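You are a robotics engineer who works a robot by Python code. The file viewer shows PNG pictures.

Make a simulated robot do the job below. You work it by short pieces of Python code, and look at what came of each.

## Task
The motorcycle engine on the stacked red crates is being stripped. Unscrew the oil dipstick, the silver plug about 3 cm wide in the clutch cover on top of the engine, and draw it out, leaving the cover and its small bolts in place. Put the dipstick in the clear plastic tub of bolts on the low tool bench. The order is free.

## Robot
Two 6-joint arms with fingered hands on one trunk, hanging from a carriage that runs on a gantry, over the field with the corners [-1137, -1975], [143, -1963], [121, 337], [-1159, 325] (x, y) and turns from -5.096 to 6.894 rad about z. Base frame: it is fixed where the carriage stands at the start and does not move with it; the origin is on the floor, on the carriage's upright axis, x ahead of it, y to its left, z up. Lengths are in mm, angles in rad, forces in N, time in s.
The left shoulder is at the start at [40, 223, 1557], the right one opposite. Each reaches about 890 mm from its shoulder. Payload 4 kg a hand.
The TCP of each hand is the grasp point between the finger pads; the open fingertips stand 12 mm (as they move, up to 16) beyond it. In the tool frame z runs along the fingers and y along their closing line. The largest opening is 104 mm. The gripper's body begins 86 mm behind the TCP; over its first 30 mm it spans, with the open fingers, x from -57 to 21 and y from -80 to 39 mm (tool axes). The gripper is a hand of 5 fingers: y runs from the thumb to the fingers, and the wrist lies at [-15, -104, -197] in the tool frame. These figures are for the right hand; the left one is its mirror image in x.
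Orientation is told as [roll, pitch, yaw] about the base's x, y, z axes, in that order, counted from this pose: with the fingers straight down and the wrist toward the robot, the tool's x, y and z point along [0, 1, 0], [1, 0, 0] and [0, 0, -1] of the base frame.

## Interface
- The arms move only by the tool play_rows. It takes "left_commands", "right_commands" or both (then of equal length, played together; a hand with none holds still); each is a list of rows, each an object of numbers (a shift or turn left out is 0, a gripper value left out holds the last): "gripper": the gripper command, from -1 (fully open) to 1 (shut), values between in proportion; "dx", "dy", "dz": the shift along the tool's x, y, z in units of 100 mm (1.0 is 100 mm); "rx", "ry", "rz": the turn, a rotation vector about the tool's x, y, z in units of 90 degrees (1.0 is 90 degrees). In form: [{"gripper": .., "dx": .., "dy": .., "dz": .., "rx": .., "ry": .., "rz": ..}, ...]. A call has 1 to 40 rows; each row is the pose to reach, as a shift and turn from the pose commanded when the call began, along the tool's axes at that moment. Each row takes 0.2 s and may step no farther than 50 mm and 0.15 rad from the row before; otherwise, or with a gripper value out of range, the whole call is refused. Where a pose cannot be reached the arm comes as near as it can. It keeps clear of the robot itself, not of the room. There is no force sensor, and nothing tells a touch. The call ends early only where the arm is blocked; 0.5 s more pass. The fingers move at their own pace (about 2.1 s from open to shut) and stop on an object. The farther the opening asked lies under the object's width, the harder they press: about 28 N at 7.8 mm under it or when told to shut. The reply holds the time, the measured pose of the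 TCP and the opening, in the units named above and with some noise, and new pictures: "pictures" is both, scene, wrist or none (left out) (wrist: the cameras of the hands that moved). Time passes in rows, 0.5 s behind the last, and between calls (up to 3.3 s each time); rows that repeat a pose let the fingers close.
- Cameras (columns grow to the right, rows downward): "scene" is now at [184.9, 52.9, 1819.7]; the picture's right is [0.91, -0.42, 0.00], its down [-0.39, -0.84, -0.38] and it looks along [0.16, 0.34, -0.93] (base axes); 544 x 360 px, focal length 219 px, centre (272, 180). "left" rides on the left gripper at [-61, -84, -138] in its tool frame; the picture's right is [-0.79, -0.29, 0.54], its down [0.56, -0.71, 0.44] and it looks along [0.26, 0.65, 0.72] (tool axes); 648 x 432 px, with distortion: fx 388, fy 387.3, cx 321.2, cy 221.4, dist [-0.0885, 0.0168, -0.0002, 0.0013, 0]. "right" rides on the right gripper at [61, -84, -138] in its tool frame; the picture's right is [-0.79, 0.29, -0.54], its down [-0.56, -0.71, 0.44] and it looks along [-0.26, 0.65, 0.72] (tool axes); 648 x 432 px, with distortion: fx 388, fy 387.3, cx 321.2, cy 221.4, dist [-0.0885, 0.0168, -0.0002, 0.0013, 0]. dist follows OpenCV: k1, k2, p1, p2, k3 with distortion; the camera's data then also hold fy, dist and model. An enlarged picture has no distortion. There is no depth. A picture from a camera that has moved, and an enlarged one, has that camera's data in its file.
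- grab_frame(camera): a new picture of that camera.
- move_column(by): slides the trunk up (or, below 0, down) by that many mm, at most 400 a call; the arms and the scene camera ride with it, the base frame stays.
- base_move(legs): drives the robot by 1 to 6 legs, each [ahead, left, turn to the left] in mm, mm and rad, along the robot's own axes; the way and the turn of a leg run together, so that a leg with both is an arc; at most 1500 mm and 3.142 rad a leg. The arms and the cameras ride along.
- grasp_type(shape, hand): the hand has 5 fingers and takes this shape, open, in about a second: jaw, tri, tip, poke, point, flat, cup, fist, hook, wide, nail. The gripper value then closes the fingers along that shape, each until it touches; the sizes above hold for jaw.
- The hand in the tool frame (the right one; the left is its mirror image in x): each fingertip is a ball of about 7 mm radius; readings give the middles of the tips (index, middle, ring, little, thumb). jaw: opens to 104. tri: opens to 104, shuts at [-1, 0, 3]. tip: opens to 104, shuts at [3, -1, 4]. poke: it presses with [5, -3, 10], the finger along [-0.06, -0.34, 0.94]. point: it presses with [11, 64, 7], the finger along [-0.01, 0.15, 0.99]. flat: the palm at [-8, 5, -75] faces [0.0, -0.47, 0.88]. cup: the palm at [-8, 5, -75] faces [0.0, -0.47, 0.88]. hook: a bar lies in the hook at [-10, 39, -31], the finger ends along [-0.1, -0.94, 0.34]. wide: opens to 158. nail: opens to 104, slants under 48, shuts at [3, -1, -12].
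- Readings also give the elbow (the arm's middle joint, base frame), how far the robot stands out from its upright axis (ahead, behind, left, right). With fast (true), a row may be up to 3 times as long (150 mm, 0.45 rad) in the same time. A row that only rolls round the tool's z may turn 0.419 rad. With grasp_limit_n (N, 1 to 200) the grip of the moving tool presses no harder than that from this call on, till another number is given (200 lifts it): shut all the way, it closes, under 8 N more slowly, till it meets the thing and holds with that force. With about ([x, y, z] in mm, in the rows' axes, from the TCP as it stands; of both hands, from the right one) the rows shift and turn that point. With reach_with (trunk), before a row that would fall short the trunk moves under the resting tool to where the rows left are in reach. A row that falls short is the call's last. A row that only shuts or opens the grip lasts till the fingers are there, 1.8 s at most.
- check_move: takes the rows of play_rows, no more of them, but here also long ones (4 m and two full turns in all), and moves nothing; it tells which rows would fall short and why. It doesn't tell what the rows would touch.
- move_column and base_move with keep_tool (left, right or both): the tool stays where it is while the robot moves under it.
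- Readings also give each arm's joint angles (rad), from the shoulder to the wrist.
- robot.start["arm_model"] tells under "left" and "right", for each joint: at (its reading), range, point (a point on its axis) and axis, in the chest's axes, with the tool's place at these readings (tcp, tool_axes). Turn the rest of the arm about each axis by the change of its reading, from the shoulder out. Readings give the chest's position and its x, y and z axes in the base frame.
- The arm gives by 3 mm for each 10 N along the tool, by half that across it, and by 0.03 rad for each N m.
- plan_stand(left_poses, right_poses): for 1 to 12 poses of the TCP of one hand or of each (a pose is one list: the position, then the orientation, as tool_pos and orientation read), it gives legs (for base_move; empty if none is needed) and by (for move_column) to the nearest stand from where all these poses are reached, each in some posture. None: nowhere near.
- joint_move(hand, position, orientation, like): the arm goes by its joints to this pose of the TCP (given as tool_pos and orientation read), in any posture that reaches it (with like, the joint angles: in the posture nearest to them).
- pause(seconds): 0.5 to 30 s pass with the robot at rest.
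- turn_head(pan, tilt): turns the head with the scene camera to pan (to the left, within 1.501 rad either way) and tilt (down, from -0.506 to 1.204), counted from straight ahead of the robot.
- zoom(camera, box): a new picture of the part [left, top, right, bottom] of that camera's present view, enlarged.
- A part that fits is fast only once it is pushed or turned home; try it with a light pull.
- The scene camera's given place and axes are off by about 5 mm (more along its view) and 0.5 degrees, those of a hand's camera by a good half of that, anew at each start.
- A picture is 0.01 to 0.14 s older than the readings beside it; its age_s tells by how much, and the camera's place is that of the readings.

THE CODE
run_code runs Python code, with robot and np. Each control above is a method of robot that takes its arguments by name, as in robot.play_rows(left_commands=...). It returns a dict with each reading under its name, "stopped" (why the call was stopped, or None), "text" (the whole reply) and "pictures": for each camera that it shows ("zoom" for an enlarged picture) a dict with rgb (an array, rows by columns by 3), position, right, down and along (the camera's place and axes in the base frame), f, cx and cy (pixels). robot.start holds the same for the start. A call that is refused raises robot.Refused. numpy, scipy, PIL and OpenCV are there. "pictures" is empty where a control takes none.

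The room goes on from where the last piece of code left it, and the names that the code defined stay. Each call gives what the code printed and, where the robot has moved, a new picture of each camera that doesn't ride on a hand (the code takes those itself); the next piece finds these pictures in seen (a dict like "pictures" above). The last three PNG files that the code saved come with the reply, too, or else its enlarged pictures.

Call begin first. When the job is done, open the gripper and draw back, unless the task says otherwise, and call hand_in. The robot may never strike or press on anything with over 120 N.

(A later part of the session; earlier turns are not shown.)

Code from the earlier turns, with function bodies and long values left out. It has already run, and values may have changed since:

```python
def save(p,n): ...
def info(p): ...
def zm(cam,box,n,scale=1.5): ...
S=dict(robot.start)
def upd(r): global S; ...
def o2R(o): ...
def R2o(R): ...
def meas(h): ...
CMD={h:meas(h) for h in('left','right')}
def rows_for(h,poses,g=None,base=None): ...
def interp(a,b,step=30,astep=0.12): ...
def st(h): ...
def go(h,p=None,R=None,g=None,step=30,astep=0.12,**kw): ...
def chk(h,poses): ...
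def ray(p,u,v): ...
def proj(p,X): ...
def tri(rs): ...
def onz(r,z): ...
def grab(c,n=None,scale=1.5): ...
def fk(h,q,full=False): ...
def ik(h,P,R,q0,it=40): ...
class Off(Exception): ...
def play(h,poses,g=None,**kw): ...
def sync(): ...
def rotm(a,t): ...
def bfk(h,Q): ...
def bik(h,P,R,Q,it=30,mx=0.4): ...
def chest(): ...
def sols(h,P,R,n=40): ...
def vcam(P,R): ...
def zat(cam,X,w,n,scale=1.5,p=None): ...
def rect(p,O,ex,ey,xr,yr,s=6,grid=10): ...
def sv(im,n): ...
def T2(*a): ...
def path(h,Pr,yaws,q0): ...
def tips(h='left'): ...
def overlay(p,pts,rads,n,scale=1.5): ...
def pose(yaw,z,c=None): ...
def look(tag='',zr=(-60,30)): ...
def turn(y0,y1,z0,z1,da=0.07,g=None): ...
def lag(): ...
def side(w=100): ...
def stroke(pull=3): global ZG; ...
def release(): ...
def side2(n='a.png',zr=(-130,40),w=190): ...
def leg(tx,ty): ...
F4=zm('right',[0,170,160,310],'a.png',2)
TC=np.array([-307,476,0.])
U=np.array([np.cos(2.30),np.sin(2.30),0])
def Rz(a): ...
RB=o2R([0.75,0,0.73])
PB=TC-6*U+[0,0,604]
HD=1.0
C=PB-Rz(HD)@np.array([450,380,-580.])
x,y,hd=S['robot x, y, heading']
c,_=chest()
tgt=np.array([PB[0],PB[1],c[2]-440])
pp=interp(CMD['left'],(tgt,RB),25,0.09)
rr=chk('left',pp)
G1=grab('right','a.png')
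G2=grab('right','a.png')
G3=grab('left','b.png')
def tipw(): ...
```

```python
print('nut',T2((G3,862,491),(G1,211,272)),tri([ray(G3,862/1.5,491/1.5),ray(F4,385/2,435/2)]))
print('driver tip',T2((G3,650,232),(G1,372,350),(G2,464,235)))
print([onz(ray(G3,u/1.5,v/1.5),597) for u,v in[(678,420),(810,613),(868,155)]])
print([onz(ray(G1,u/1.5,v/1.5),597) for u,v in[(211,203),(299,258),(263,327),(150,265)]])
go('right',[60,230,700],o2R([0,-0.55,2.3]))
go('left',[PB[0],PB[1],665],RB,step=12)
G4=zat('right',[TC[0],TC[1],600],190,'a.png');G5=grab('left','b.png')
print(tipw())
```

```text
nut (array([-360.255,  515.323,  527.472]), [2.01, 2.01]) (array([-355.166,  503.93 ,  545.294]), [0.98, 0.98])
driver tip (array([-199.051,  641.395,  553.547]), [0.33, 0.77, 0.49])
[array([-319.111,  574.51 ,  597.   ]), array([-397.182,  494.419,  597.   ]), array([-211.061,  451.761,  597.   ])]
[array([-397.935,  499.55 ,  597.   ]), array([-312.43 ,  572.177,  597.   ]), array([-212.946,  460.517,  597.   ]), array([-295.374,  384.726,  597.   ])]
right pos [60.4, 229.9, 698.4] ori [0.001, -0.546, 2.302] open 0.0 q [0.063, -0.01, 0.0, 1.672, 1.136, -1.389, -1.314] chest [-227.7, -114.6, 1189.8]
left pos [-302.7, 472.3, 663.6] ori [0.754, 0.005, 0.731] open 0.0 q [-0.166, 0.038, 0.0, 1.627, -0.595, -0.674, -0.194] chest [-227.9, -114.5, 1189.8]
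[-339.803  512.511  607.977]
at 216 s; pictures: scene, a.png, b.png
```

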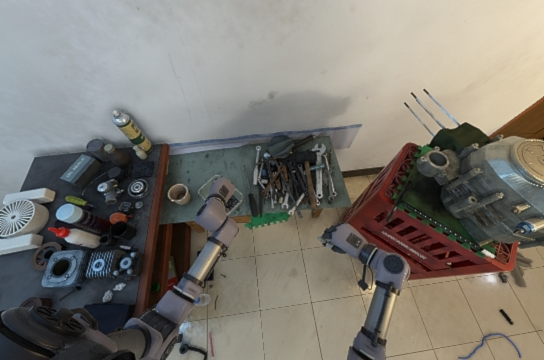

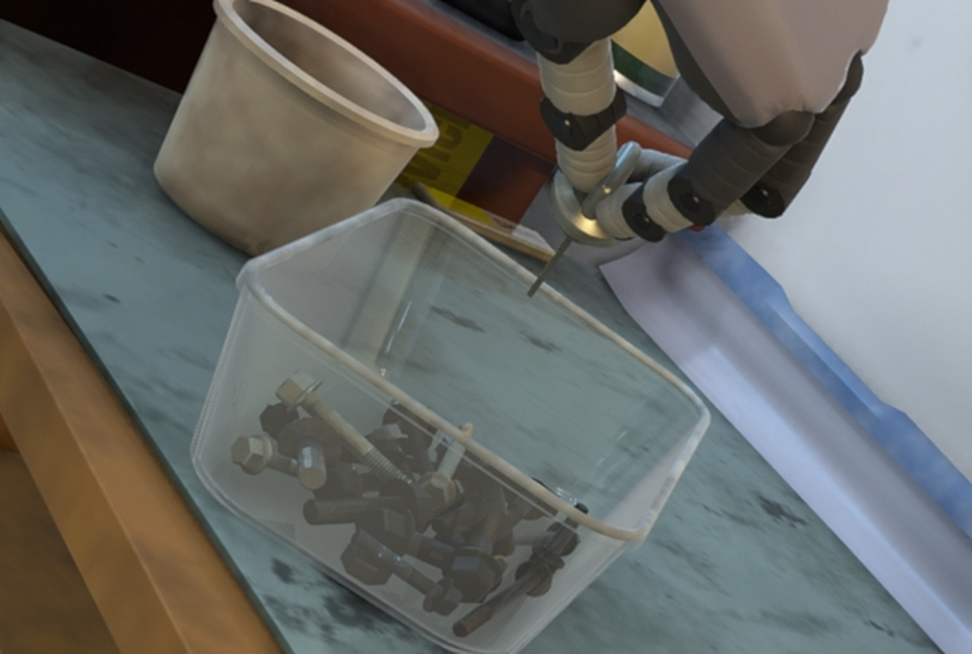

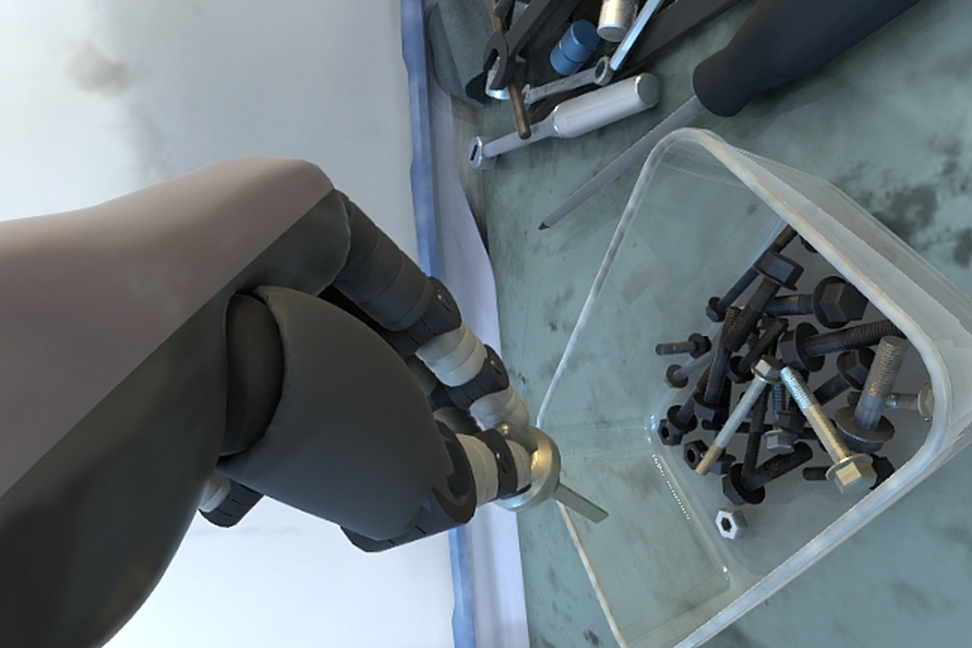

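```python
print('nut',T2((G3,862,491),(G5,731,524)))
print('bolt tip',T2((G3,841,443),(G5,702,470),(G4,467,428)))
print('bolt head',T2((G3,913,353),(G5,768,370),(G4,436,490)))
print('bolt head2',T2((G5,853,475),(G4,297,390)))
print('black nut',T2((G3,824,433),(G5,694,455)))
print('rim corner',T2((G3,868,155),(G5,690,130),(G4,637,537)))
print('blade tip',T2((G5,603,517),(G4,530,295)),tipw())
for X in ([-339.8,512.5,545],[-302.7,472.3,565]): print(proj(G5,X)*1.5)
```

```text
nut (array([-351.458,  498.653,  553.65 ]), [0.42, 0.42])
bolt tip (array([-328.905,  504.205,  559.704]), [0.72, 1.58, 0.89])
bolt head (array([-287.673,  468.252,  557.173]), [0.69, 1.44, 0.82])
bolt head2 (array([-320.36 ,  436.083,  559.745]), [1.53, 1.53])
black nut (array([-325.377,  515.812,  555.453]), [0.53, 0.53])
rim corner (array([-209.224,  454.422,  598.214]), [3.34, 1.71, 4.99])
blade tip (array([-340.156,  506.78 ,  606.153]), [1.9, 1.9]) [-339.803  512.511  607.977]
[[721.191 486.563]]
[[750.829 413.632]]
at 216 s; pictures: none, as the robot has not moved
```

```python
PF=np.array([PB[0],PB[1],611])-4*U
go('left',PF,RB,step=6)
H1=zat('right',[TC[0],TC[1],585],170,'a.png');H2=grab('left','b.png');print(tipw(),S['left_fingertips'])
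```

```text
left pos [-300.8, 470.7, 609.6] ori [0.754, 0.005, 0.731] open 0.0 q [-0.141, 0.044, 0.0, 1.398, -0.782, -0.515, 0.037] chest [-227.8, -114.7, 1189.8]
[-337.903  510.911  553.977] [[-6.6, 6.0, 4.0], [9.7, 6.0, 4.3], [27.5, -4.6, -65.6], [43.0, -6.5, -71.0], [0.1, -7.9, 3.7]]
at 218 s; pictures: scene, a.png, b.png
```

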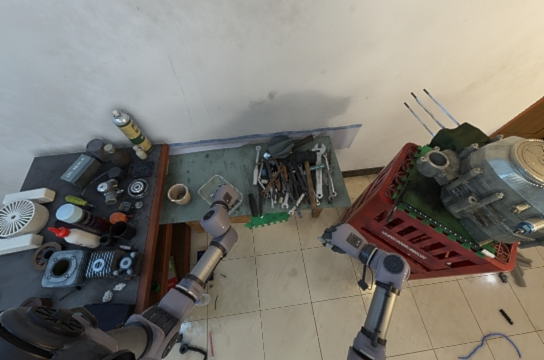

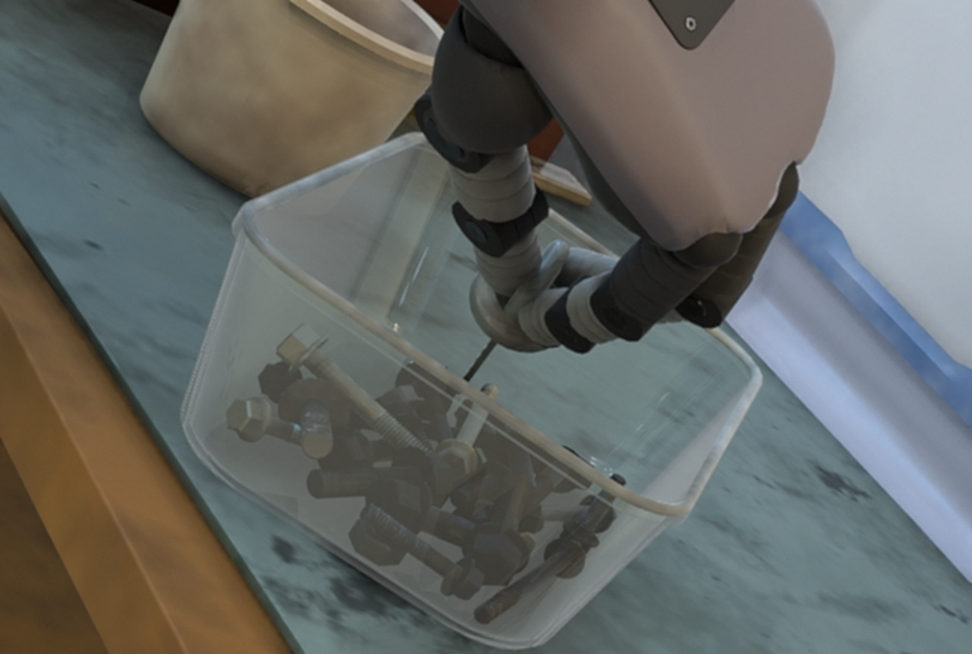

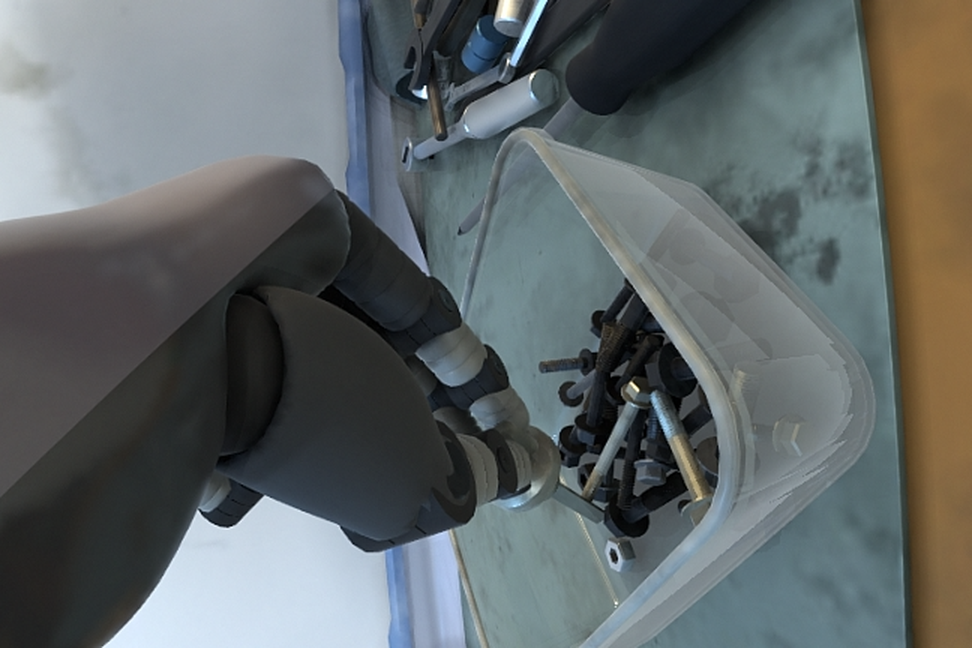

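```python
play('left',[CMD['left']]*4,g=0.35);st('left')
H3=zat('right',[TC[0],TC[1],585],170,'a.png')
go('left',PF+[0,0,100],RB,step=10)
H4=grab('left','b.png');H5=zat('right',[TC[0],TC[1],575],150,'c.png')
```

```text
left pos [-300.9, 470.6, 609.3] ori [0.754, 0.005, 0.731] open 33.5 q [-0.143, 0.044, 0.0, 1.398, -0.782, -0.513, 0.037] chest [-227.8, -114.6, 1189.8]
left pos [-299.3, 467.8, 710.1] ori [0.752, 0.007, 0.729] open 33.5 q [-0.173, 0.023, 0.0, 1.799, -0.513, -0.815, -0.326] chest [-227.8, -114.5, 1189.8]
at 223 s; pictures: scene, a.png, b.png, c.png
```

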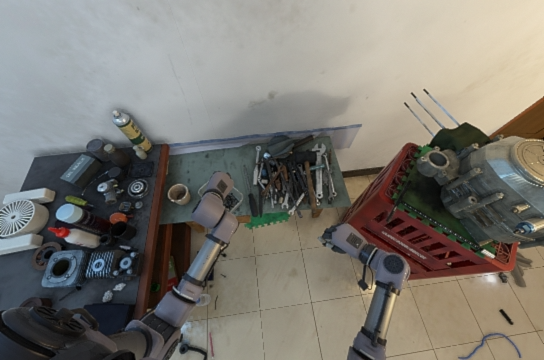

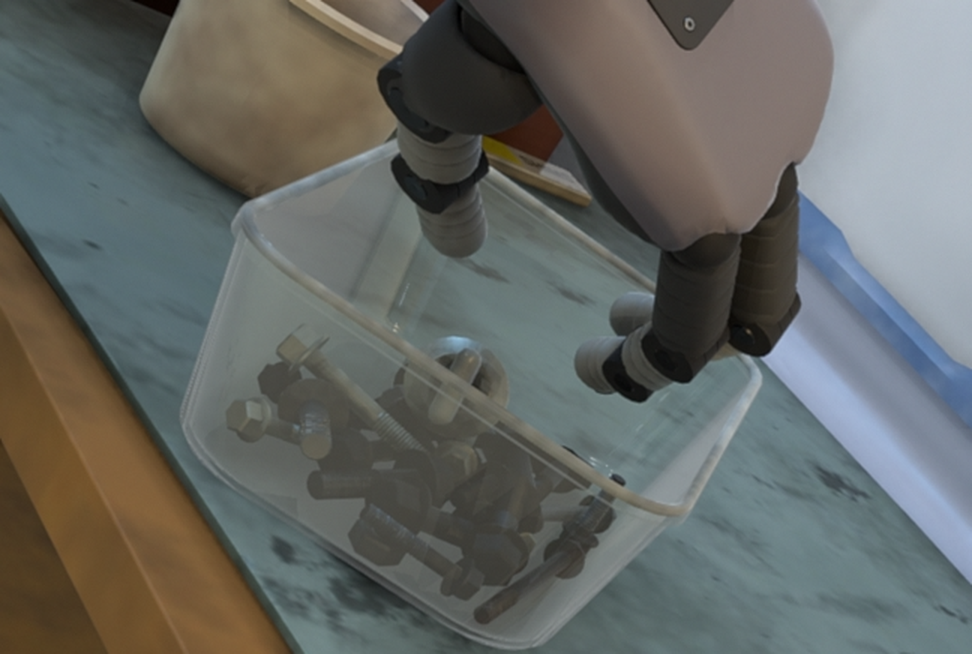

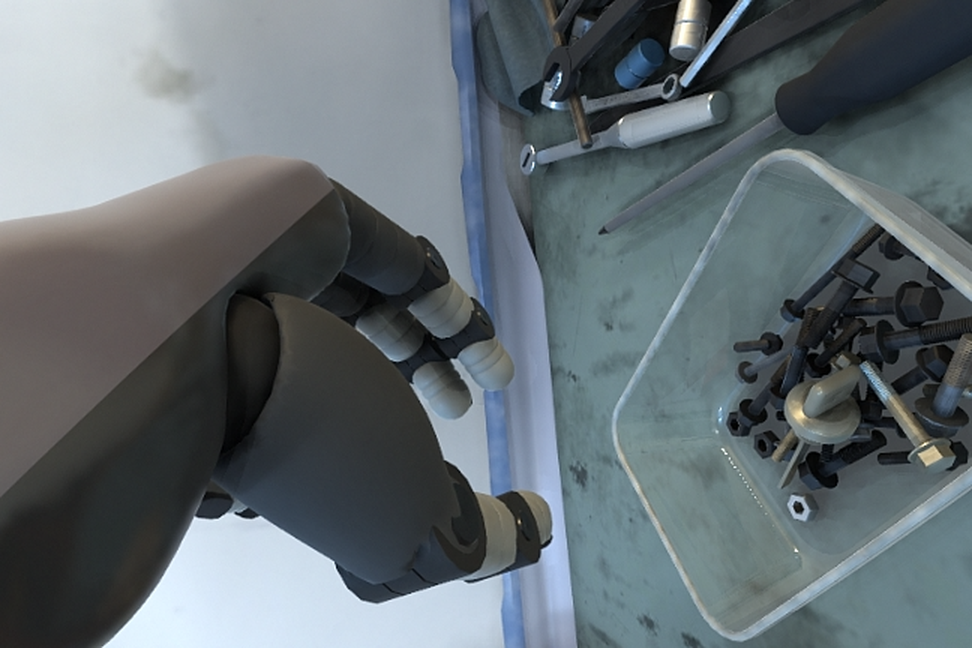

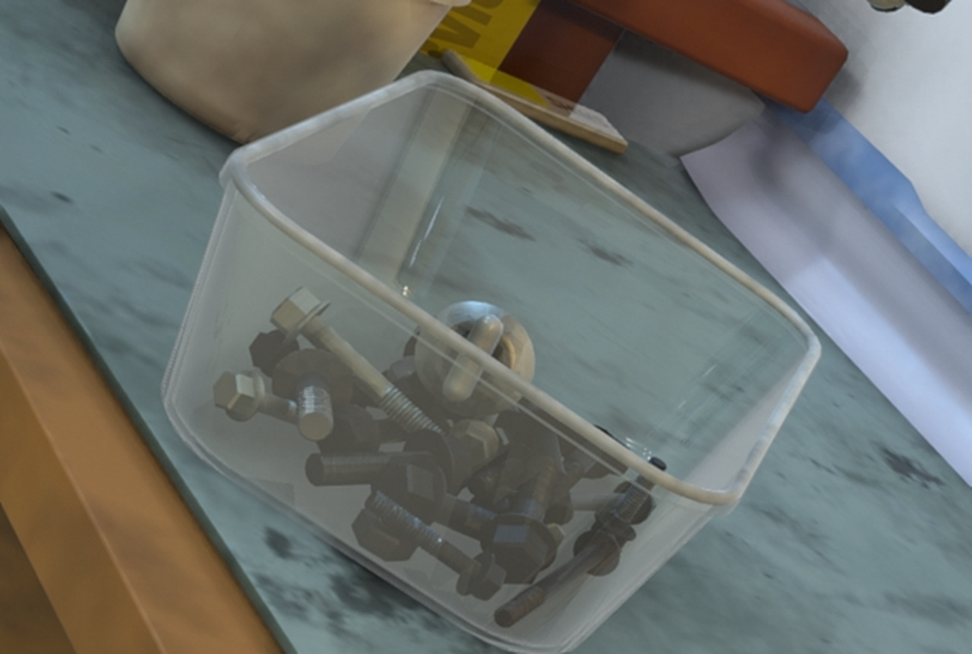

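```python
upd(robot.move_column(by=380)); sync()
play('left',[CMD['left']]*3,g=-1)
upd(robot.grasp_type(shape='jaw',hand='right'))
r=upd(robot.base_move(legs=[[-150,0,0]])); sync(); st('left'); st('right')
s=robot.grab_frame(camera='scene')['pictures']['scene']
K1=zat('scene',[TC[0],TC[1],570],110,'a.png',2,p=s)
K2=zat('scene',[540,240,1000],130,'b.png',2,p=s)
```

```text
left pos [-381.6, 343.5, 1090.3] ori [0.754, 0.004, 0.729] open 98.9 q [-0.171, 0.023, 0.0, 1.81, -0.508, -0.824, -0.333] chest [-309.6, -239.9, 1566.8]
right pos [-22.8, 104.4, 1080.1] ori [0.001, -0.546, 2.302] open 96.1 q [0.059, -0.01, 0.0, 1.688, 1.136, -1.393, -1.304] chest [-309.6, -239.9, 1566.8]
at 237 s; pictures: scene, a.png, b.png
```

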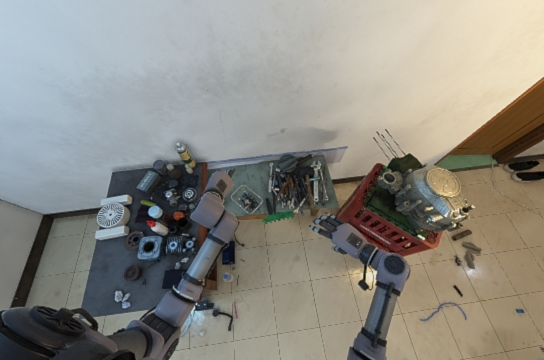

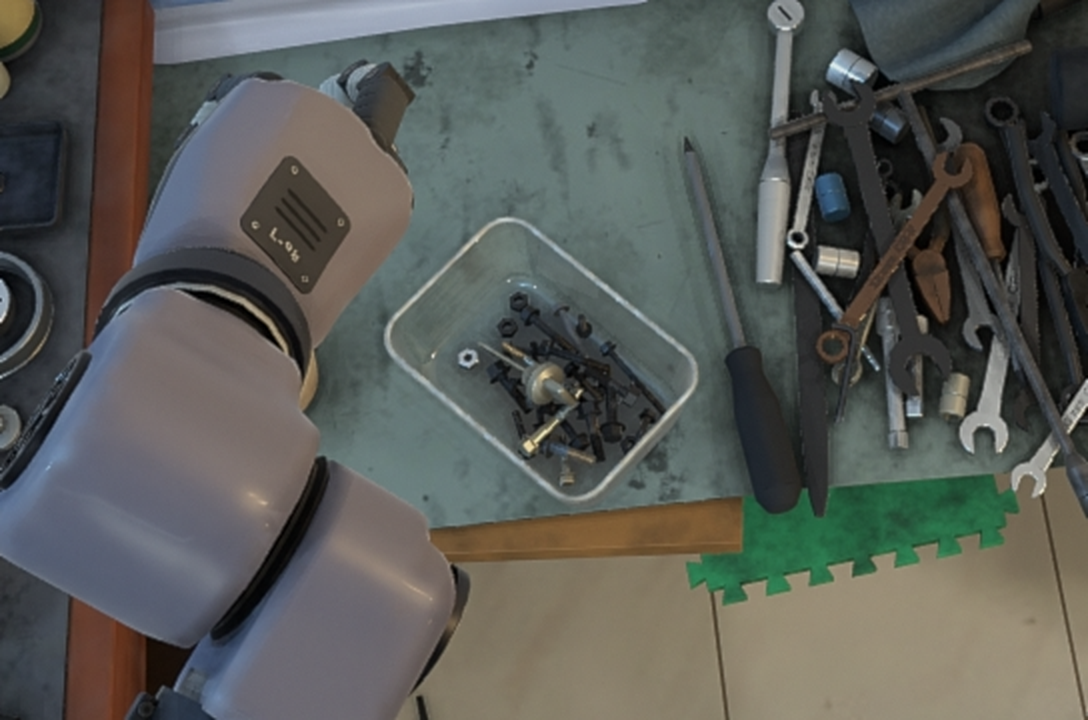

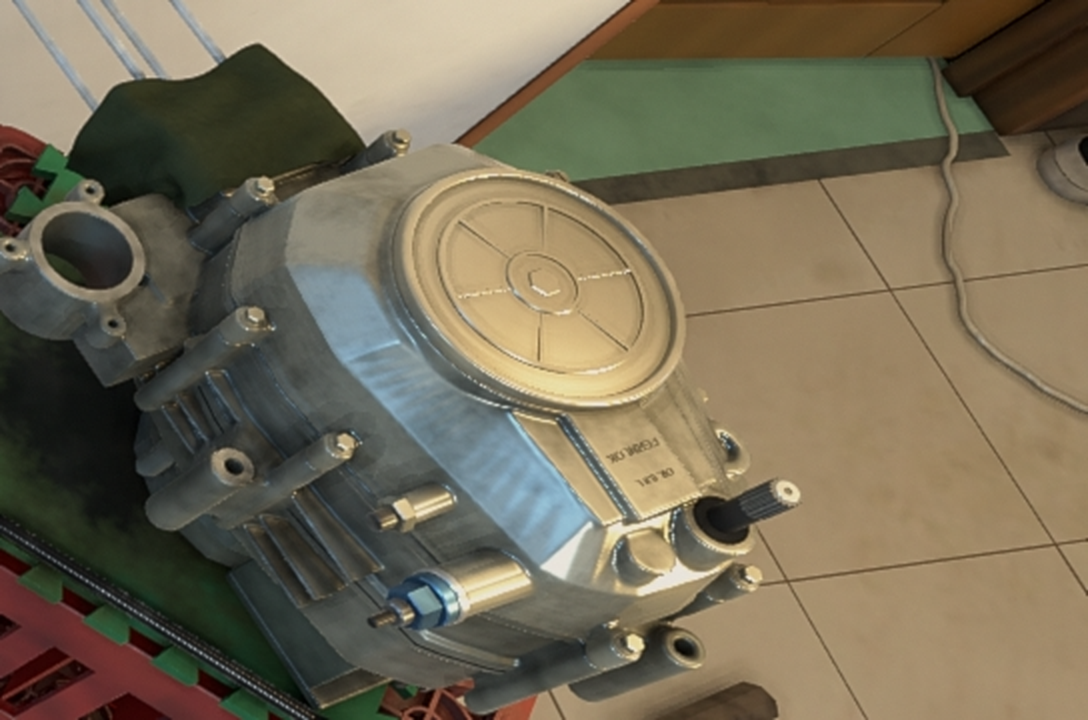

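Request:
hand_in()

```text
Handed in.
```

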